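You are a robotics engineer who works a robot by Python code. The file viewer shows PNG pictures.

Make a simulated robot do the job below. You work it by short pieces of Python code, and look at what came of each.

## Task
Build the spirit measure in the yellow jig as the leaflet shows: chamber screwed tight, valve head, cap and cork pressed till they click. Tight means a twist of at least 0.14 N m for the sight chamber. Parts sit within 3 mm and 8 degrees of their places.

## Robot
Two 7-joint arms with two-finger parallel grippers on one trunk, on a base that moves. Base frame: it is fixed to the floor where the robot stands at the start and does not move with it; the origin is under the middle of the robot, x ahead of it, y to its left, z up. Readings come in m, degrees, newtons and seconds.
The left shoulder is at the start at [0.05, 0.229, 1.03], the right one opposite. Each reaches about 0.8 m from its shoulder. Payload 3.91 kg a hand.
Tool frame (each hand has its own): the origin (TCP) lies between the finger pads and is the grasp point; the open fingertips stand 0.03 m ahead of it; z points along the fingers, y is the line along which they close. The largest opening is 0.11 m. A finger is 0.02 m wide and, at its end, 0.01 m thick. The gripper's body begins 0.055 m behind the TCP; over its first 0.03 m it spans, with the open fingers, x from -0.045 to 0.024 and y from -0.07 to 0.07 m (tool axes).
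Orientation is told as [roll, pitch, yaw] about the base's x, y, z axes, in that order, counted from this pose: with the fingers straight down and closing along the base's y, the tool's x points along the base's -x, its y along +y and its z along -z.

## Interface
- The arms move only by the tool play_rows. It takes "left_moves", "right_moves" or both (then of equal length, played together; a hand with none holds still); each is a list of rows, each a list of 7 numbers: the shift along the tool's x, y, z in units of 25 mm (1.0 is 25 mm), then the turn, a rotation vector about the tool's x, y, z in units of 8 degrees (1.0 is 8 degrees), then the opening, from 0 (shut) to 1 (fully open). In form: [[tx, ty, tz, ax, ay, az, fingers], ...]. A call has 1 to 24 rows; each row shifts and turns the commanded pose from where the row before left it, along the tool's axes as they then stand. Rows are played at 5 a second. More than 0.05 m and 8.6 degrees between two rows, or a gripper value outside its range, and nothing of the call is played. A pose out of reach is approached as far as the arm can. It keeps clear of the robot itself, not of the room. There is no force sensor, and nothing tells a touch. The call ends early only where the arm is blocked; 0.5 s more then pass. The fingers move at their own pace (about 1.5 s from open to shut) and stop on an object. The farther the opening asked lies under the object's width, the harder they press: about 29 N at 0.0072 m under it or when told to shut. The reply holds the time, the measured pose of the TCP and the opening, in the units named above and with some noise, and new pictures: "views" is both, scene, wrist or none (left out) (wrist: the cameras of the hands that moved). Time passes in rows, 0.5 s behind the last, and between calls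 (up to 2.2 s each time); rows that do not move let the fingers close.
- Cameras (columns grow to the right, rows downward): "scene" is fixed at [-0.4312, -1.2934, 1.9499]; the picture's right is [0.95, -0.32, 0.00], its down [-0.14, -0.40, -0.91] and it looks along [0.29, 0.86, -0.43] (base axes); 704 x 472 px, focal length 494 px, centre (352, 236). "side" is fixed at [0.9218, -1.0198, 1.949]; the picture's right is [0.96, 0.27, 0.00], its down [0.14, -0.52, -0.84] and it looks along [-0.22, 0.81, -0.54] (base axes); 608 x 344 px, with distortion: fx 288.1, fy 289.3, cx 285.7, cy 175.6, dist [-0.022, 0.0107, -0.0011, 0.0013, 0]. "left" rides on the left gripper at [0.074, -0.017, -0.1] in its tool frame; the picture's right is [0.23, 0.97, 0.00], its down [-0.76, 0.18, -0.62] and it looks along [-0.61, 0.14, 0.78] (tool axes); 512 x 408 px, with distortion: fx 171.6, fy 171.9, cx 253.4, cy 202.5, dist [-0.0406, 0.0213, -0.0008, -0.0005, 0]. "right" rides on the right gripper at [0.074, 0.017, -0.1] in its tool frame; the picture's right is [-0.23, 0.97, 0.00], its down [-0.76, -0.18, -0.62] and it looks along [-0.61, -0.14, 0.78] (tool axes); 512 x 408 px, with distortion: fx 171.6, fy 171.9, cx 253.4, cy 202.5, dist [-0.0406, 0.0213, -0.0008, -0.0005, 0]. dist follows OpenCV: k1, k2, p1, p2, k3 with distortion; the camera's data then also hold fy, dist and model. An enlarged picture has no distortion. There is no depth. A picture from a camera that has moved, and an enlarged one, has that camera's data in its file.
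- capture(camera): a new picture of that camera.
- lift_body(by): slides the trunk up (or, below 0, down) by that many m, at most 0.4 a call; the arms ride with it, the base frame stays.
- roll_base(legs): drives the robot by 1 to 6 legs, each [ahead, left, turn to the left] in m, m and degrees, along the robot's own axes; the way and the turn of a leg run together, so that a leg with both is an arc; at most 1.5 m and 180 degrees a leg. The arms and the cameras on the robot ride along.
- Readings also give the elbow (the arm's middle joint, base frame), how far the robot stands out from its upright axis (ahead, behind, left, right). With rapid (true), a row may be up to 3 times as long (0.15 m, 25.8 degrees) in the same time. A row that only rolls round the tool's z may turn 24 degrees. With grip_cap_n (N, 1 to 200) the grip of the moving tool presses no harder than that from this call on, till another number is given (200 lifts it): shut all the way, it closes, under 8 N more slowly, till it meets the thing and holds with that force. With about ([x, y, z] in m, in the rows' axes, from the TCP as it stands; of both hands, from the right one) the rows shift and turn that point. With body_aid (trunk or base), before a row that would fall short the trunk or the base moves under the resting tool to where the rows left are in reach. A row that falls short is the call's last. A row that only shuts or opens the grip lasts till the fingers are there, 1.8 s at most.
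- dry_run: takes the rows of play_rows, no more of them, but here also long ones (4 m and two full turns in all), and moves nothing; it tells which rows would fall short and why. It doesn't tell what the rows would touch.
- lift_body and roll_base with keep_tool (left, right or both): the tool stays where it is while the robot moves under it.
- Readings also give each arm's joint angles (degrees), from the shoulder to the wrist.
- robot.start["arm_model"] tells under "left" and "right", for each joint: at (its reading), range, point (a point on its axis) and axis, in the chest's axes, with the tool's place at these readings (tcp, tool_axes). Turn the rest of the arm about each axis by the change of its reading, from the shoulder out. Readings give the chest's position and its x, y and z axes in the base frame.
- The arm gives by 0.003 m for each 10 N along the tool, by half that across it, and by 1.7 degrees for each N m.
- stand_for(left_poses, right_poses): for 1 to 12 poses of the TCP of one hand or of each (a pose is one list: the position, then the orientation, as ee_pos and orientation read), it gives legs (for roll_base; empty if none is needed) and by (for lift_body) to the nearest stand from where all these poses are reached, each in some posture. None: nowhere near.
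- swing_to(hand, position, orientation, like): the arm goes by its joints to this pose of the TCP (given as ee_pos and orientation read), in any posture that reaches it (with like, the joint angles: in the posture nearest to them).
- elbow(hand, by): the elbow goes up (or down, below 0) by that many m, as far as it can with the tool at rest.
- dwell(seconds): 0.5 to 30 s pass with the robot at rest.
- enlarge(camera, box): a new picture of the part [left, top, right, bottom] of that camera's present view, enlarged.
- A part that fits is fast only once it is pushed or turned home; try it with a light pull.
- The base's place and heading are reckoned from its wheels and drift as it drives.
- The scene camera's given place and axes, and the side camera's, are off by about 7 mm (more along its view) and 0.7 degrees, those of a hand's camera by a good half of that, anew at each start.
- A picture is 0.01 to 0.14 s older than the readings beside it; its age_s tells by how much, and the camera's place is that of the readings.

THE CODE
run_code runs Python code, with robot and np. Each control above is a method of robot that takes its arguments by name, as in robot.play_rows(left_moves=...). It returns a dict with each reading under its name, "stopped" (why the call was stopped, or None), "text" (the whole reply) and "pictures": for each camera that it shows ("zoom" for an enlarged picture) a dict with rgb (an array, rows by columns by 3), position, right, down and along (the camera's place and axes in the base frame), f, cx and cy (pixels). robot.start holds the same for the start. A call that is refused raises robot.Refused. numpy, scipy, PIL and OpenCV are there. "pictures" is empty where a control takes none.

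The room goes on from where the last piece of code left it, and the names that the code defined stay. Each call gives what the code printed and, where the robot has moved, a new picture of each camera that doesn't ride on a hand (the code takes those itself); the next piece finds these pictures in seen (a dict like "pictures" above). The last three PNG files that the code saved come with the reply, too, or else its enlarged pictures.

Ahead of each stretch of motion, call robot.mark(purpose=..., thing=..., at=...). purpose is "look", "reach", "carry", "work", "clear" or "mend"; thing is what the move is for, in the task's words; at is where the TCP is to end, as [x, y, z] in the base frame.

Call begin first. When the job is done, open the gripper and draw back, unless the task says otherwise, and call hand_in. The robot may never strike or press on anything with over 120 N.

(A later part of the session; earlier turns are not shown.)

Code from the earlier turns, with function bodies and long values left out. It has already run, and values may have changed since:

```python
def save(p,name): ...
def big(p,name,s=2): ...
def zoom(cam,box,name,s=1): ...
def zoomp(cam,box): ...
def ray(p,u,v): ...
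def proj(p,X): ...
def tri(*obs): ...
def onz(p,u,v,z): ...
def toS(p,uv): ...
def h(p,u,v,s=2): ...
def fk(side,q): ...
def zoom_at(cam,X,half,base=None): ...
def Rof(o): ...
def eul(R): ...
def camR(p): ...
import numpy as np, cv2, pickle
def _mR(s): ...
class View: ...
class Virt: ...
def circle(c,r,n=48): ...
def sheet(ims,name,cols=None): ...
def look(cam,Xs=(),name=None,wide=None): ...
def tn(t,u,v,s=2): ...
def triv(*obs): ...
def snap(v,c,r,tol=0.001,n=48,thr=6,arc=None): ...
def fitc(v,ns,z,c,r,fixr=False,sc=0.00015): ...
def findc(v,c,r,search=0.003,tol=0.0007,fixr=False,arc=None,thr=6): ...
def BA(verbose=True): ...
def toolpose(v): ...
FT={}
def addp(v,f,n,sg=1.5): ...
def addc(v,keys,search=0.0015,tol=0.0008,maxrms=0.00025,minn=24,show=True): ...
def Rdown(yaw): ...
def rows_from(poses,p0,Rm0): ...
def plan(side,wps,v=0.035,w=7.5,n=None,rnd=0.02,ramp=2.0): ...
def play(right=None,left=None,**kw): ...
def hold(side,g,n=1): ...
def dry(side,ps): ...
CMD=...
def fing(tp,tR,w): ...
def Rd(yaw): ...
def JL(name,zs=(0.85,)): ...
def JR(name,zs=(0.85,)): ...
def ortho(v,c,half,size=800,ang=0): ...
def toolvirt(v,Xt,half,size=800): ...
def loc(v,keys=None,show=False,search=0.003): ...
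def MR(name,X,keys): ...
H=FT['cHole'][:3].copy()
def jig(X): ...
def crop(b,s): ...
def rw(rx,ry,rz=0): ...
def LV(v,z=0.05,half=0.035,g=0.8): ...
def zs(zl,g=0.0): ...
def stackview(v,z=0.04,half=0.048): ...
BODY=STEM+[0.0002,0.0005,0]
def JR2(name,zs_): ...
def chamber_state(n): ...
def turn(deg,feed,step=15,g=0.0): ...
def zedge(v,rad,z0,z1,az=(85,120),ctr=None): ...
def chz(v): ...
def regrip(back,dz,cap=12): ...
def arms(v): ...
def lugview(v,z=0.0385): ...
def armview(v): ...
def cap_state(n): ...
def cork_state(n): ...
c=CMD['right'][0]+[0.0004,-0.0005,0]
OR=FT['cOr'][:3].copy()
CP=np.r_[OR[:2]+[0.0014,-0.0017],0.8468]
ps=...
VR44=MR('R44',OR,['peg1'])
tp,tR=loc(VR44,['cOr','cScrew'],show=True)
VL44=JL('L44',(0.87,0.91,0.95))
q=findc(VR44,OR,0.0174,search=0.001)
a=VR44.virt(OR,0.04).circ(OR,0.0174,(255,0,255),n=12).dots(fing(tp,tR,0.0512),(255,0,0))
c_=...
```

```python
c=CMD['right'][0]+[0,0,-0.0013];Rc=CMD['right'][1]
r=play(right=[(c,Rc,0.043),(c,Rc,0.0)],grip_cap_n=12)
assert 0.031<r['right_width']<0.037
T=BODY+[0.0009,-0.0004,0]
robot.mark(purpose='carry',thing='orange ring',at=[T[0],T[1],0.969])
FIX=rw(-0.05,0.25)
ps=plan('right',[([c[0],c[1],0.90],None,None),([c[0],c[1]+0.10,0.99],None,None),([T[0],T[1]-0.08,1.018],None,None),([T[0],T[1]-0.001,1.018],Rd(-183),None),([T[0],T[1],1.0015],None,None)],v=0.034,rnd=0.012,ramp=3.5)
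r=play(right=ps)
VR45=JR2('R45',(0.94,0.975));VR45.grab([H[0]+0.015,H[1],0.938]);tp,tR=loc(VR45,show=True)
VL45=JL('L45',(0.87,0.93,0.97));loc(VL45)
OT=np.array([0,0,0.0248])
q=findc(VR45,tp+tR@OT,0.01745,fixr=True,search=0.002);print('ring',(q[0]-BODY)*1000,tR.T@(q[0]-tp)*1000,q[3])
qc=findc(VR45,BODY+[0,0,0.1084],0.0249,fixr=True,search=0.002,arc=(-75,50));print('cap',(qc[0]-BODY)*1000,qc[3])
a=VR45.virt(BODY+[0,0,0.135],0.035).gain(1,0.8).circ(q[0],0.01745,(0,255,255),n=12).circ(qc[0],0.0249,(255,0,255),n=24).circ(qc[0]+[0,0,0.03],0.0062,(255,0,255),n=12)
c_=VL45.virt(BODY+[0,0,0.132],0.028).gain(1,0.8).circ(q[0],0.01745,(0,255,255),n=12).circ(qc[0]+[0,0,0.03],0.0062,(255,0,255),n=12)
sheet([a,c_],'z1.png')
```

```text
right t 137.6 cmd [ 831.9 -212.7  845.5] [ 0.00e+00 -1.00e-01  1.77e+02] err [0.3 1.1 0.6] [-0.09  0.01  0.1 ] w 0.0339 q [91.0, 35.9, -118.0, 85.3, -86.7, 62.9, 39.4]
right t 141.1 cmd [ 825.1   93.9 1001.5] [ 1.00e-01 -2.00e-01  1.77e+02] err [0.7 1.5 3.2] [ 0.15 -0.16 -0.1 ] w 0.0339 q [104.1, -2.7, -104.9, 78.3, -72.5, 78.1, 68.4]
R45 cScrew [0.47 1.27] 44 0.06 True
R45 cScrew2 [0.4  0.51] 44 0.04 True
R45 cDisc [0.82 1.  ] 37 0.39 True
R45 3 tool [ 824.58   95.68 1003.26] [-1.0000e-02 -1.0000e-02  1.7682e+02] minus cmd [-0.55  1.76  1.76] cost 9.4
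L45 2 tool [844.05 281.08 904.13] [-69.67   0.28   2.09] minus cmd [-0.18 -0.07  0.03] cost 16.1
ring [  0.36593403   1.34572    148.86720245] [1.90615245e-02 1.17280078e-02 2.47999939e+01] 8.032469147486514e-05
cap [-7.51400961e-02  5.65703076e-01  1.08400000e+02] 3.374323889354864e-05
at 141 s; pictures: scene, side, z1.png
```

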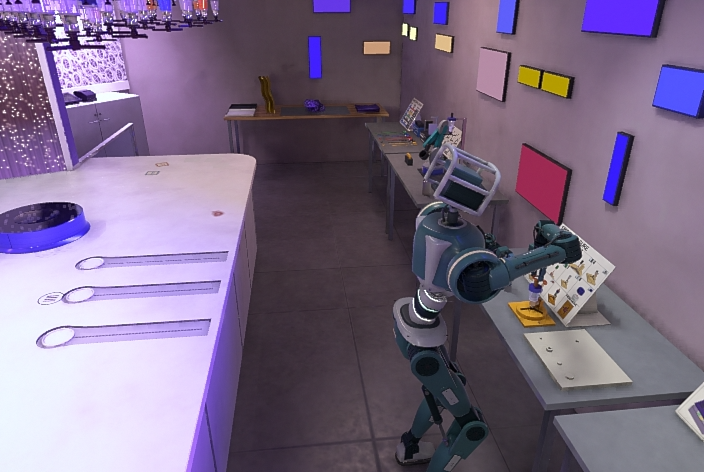

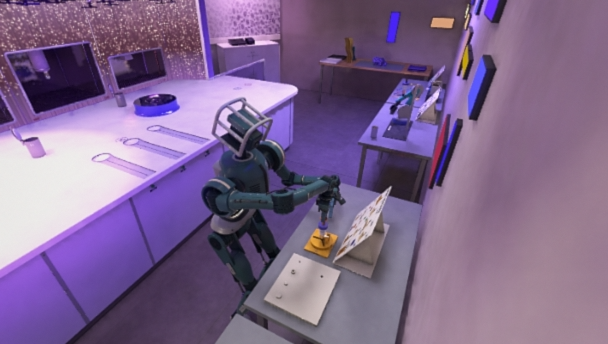

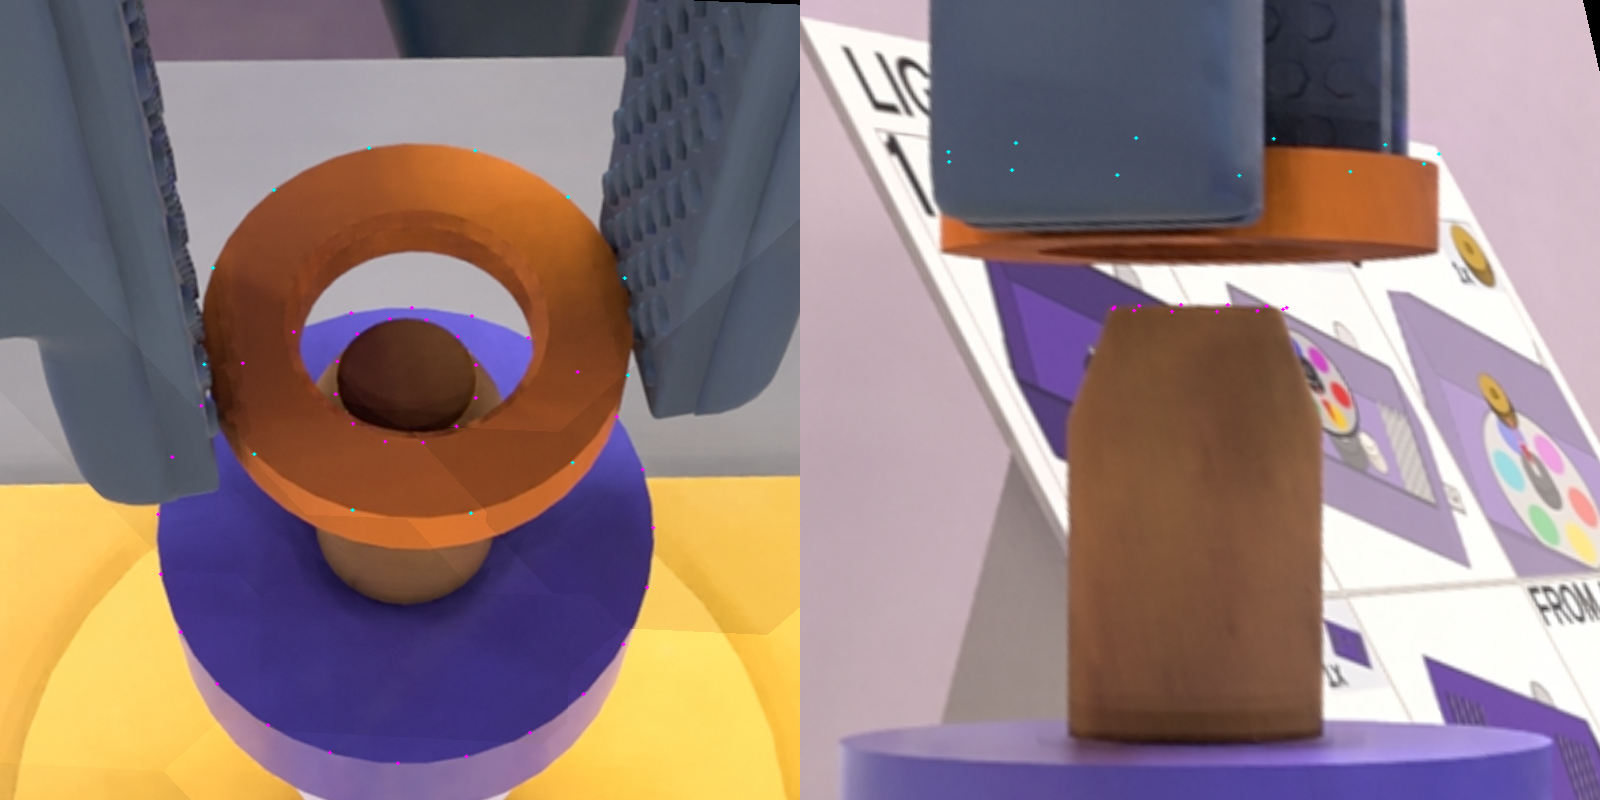

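```python
c=CMD['right'][0]+[-0.00025,-0.00075,0]
ps=plan('right',[([c[0],c[1],0.999],None,None),([c[0],c[1],0.9678],None,None)],v=0.006,rnd=0.0005,ramp=2)
r=play(right=ps)
VR46,VL46,a,c_=cork_state(46);sheet([a,c_],'z1.png')
```

```text
right t 142.9 cmd [824.9  93.2 967.8] [ 1.00e-01 -2.00e-01  1.77e+02] err [0.4 1.2 0.8] [ 0.15 -0.26 -0.1 ] w 0.0339 q [101.1, -3.1, -107.3, 78.6, -75.0, 75.0, 69.0]
R46 3 tool [824.56  94.16 969.95] [-1.1000e-01 -2.0000e-02  1.7684e+02] minus cmd [-0.32  0.98  2.15] cost 12.1
L46 2 tool [844.1  281.06 904.11] [-69.67   0.3    2.1 ] minus cmd [-0.14 -0.1   0.01] cost 14.3
cap foot [(np.float64(90.45), 16.9)] chamber foot [(np.float64(45.5), 9.3)]
at 143 s; pictures: scene, side, z1.png
```

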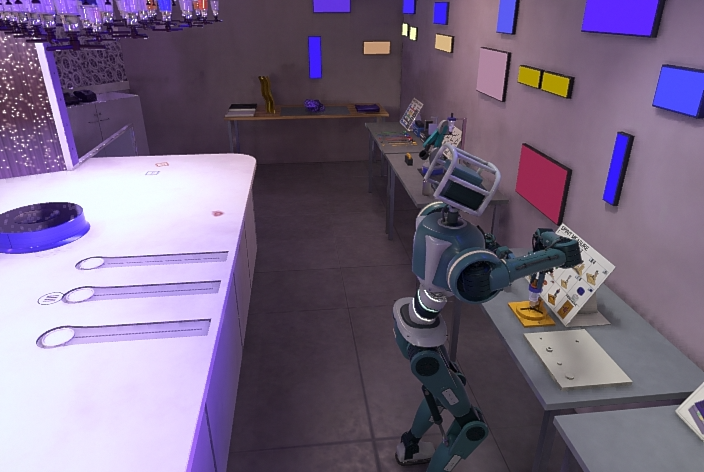

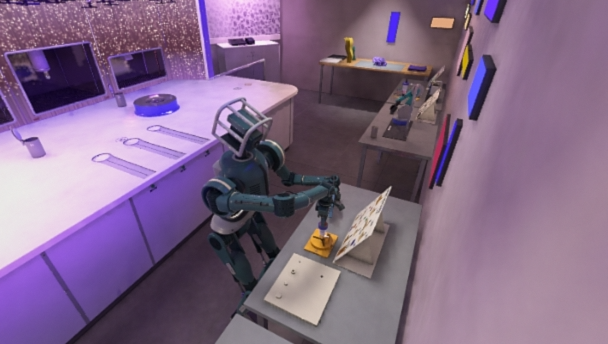

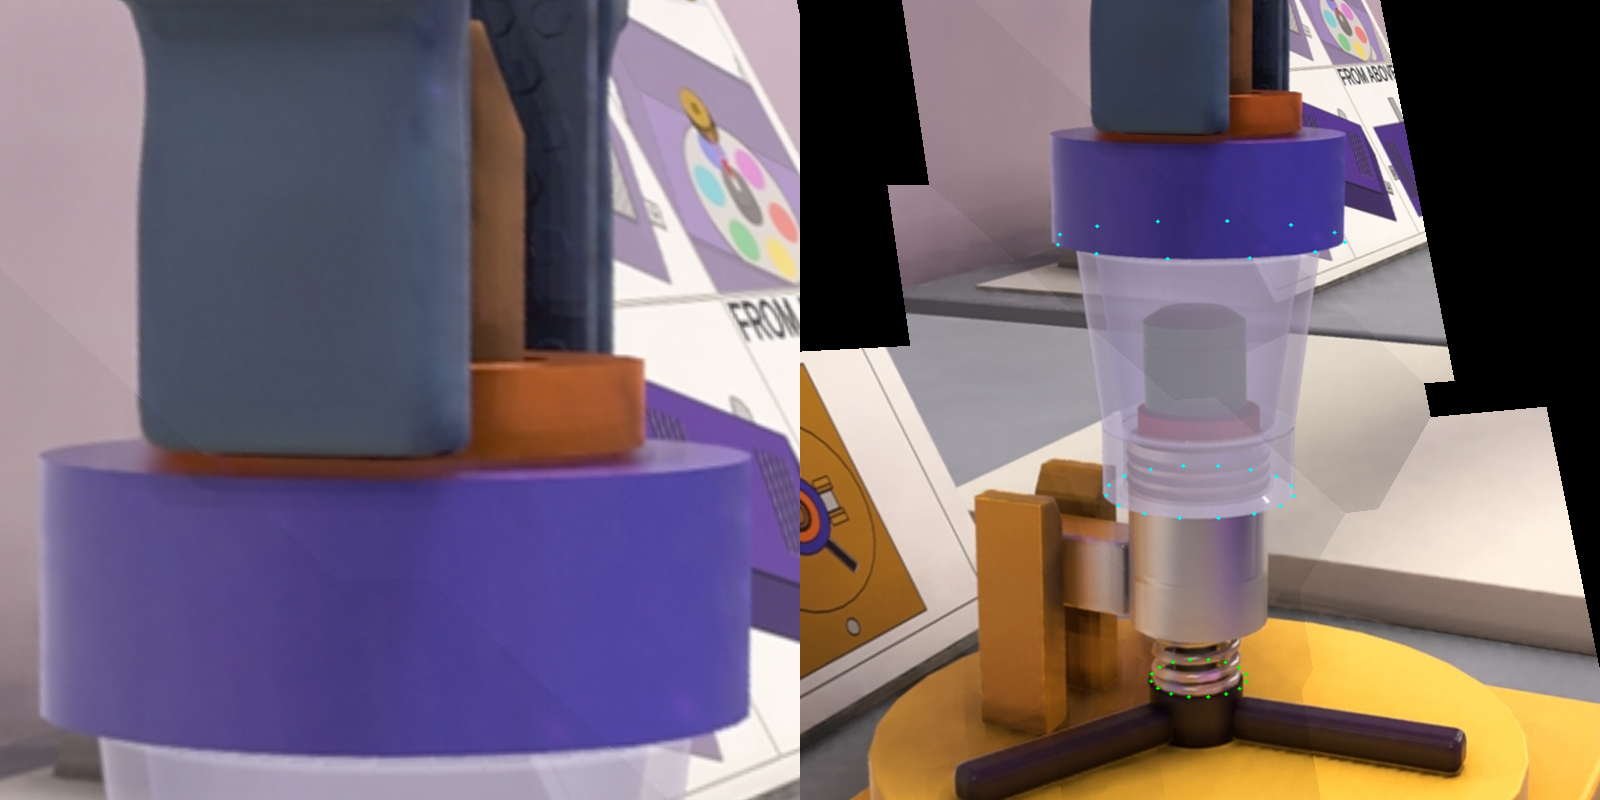

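```python
c=CMD['right'][0].copy();Rc=CMD['right'][1]
E=[0.775,0.02,1.08]
robot.mark(purpose='clear',thing='spirit measure',at=E)
r=play(right=[(c,Rc,0.05)])
ps=plan('right',[([c[0],c[1],1.035],None,0.07),(E,None,0.11)],v=0.025,rnd=0.012,ramp=2)
r=play(right=ps)
VR47=JR2('R47',(0.90,0.95));loc(VR47)
VL47=JL('L47',(0.87,0.91,0.95));loc(VL47)
print('cap foot',zedge(VL47,0.0249,0.084,0.102,az=(90,120))[:1],'chamber foot',zedge(VL47,0.0167,0.042,0.056)[:1],'ring top',zedge(VL47,0.01745,0.110,0.120,az=(50,65))[:2])
for nm,z,rad in (('cap',0.1084,0.0249),('ring',0.1144,0.01745),('cork',0.1384,0.0062)):
    q=findc(VR47,H+[0,0,z],rad,fixr=True,search=0.002);print(nm,((q[0]-H)*1000).round(2),round(q[3]*1000,2))
a=armview(VR47)
c_=VL47.virt(H+[0,0,0.066],0.08)
sheet([a,c_],'z1.png')
z=zoom('side',[255,205,375,330],'z2.png',2)
```

```text
right t 143.5 cmd [824.9  93.2 967.8] [ 1.00e-01 -2.00e-01  1.77e+02] err [0.3 1.2 0.5] [ 0.15 -0.26 -0.1 ] w 0.0503 q [101.1, -3.1, -107.3, 78.6, -75.0, 75.0, 69.0]
right t 145.7 cmd [ 775.   20. 1080.] [ 1.00e-01 -2.00e-01  1.77e+02] err [-0.5 -0.4  2.9] [ 0.15 -0.26 -0.1 ] w 0.1076 q [114.4, 14.1, -100.7, 97.8, -66.9, 82.8, 71.0]
R47 2 tool [ 774.23   21.24 1081.61] [-1.5000e-01  9.0000e-02  1.7676e+02] minus cmd [-0.77  1.24  1.61] cost 8.7
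L47 2 tool [844.02 281.19 904.29] [-69.67   0.29   2.11] minus cmd [-0.21  0.03  0.18] cost 15.4
cap foot [(np.float64(90.5), 17.7)] chamber foot [(np.float64(45.55), 8.8)] ring top [(np.float64(114.3), 15.0), (np.float64(115.4), 10.3)]
cap [2.000e-02 5.800e-01 1.084e+02] 0.05
ring [2.000e-02 2.000e-01 1.144e+02] 0.07
cork [3.000e-02 6.000e-01 1.384e+02] 0.06
at 146 s; pictures: scene, side, z1.png, z2.png
```

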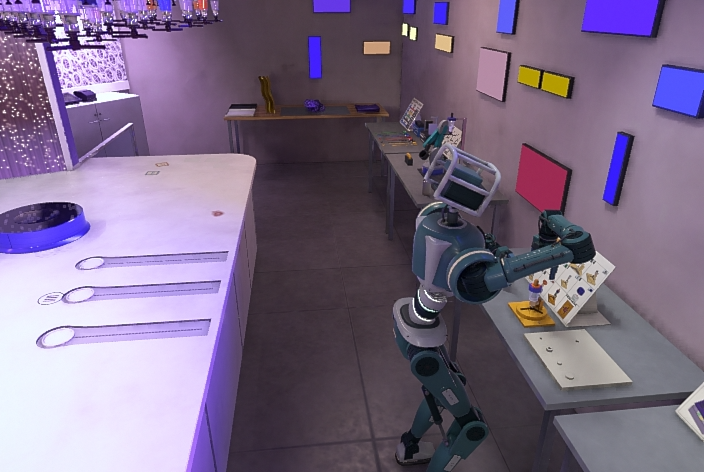

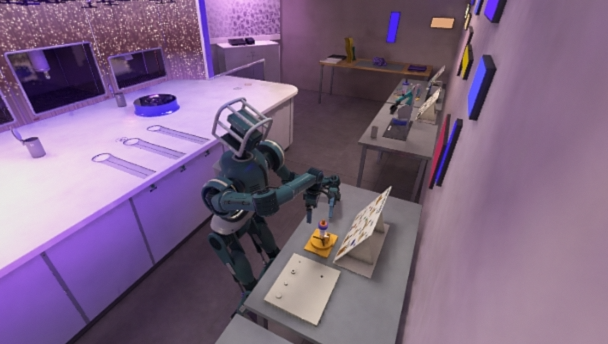

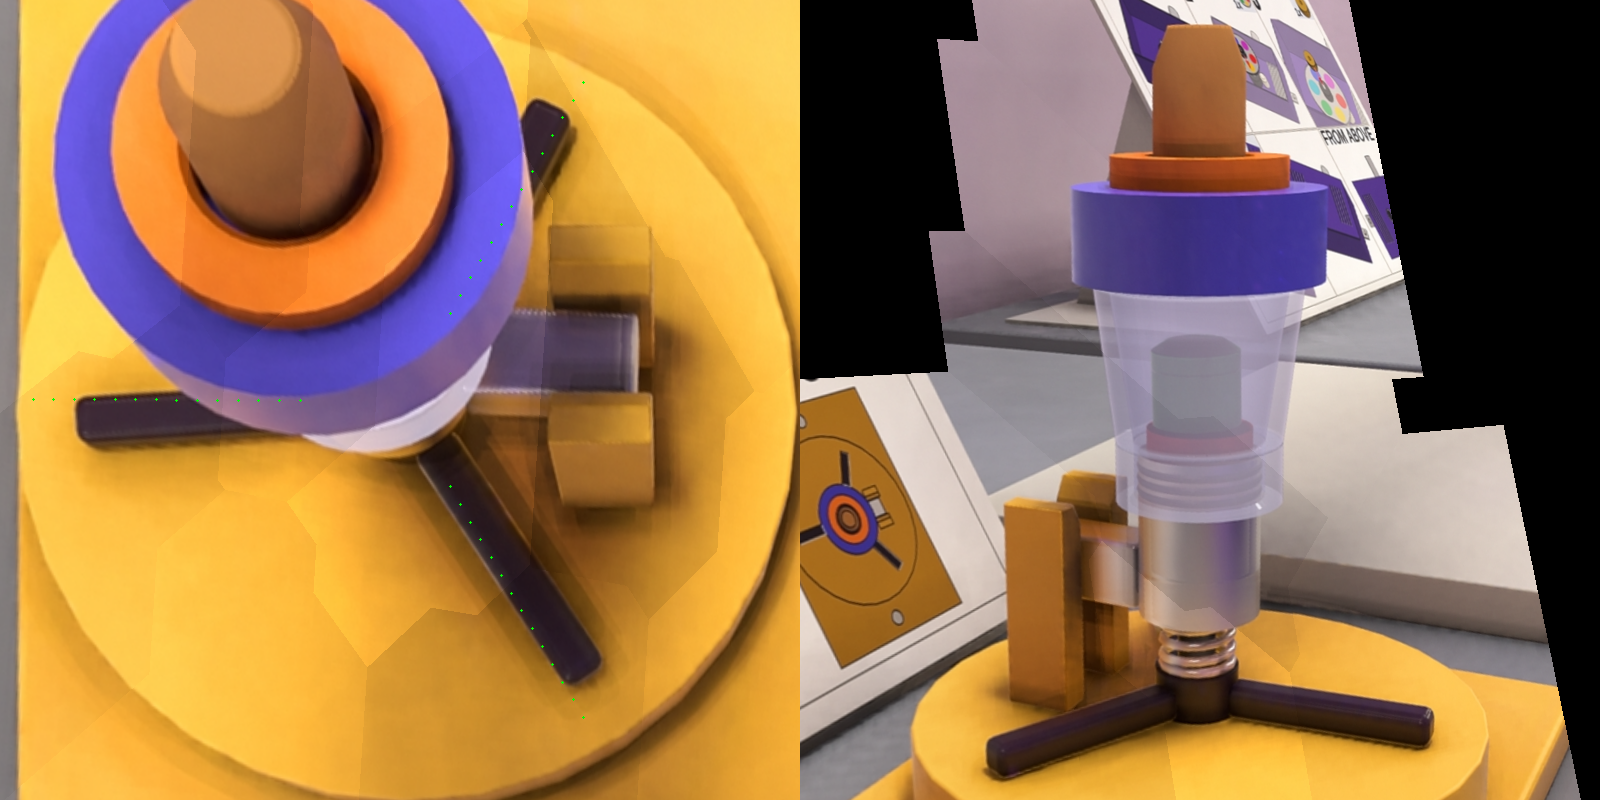

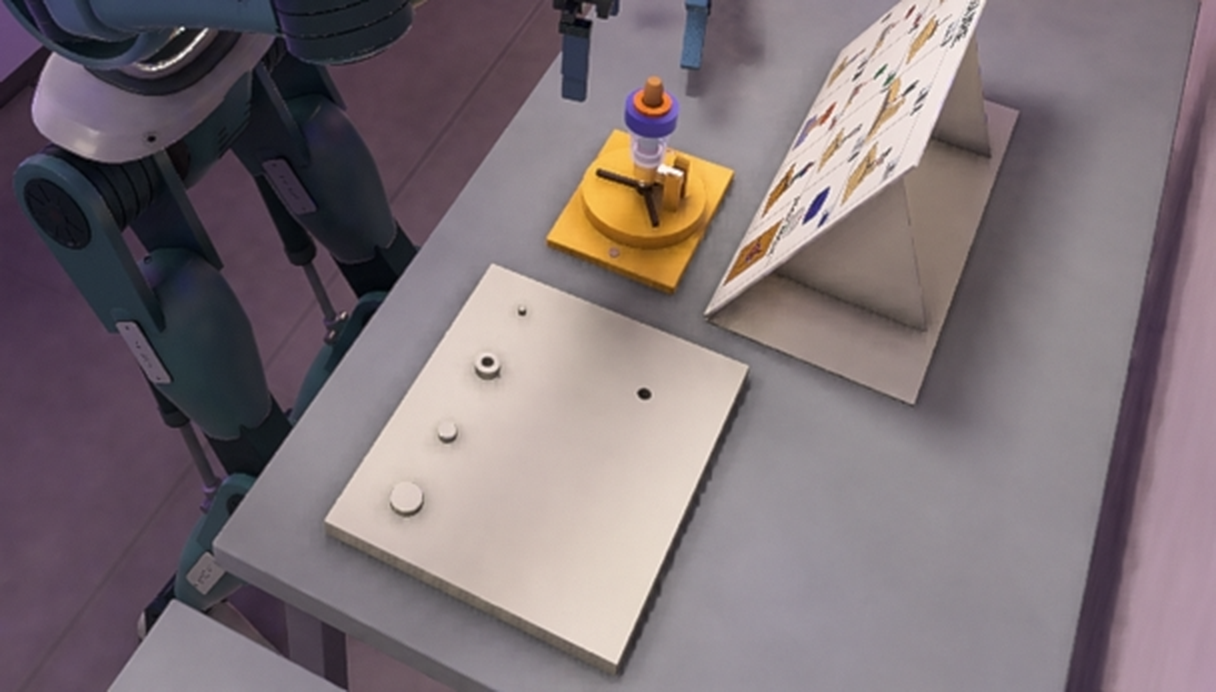

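Request:
hand_in()

```text
Handed in.
```

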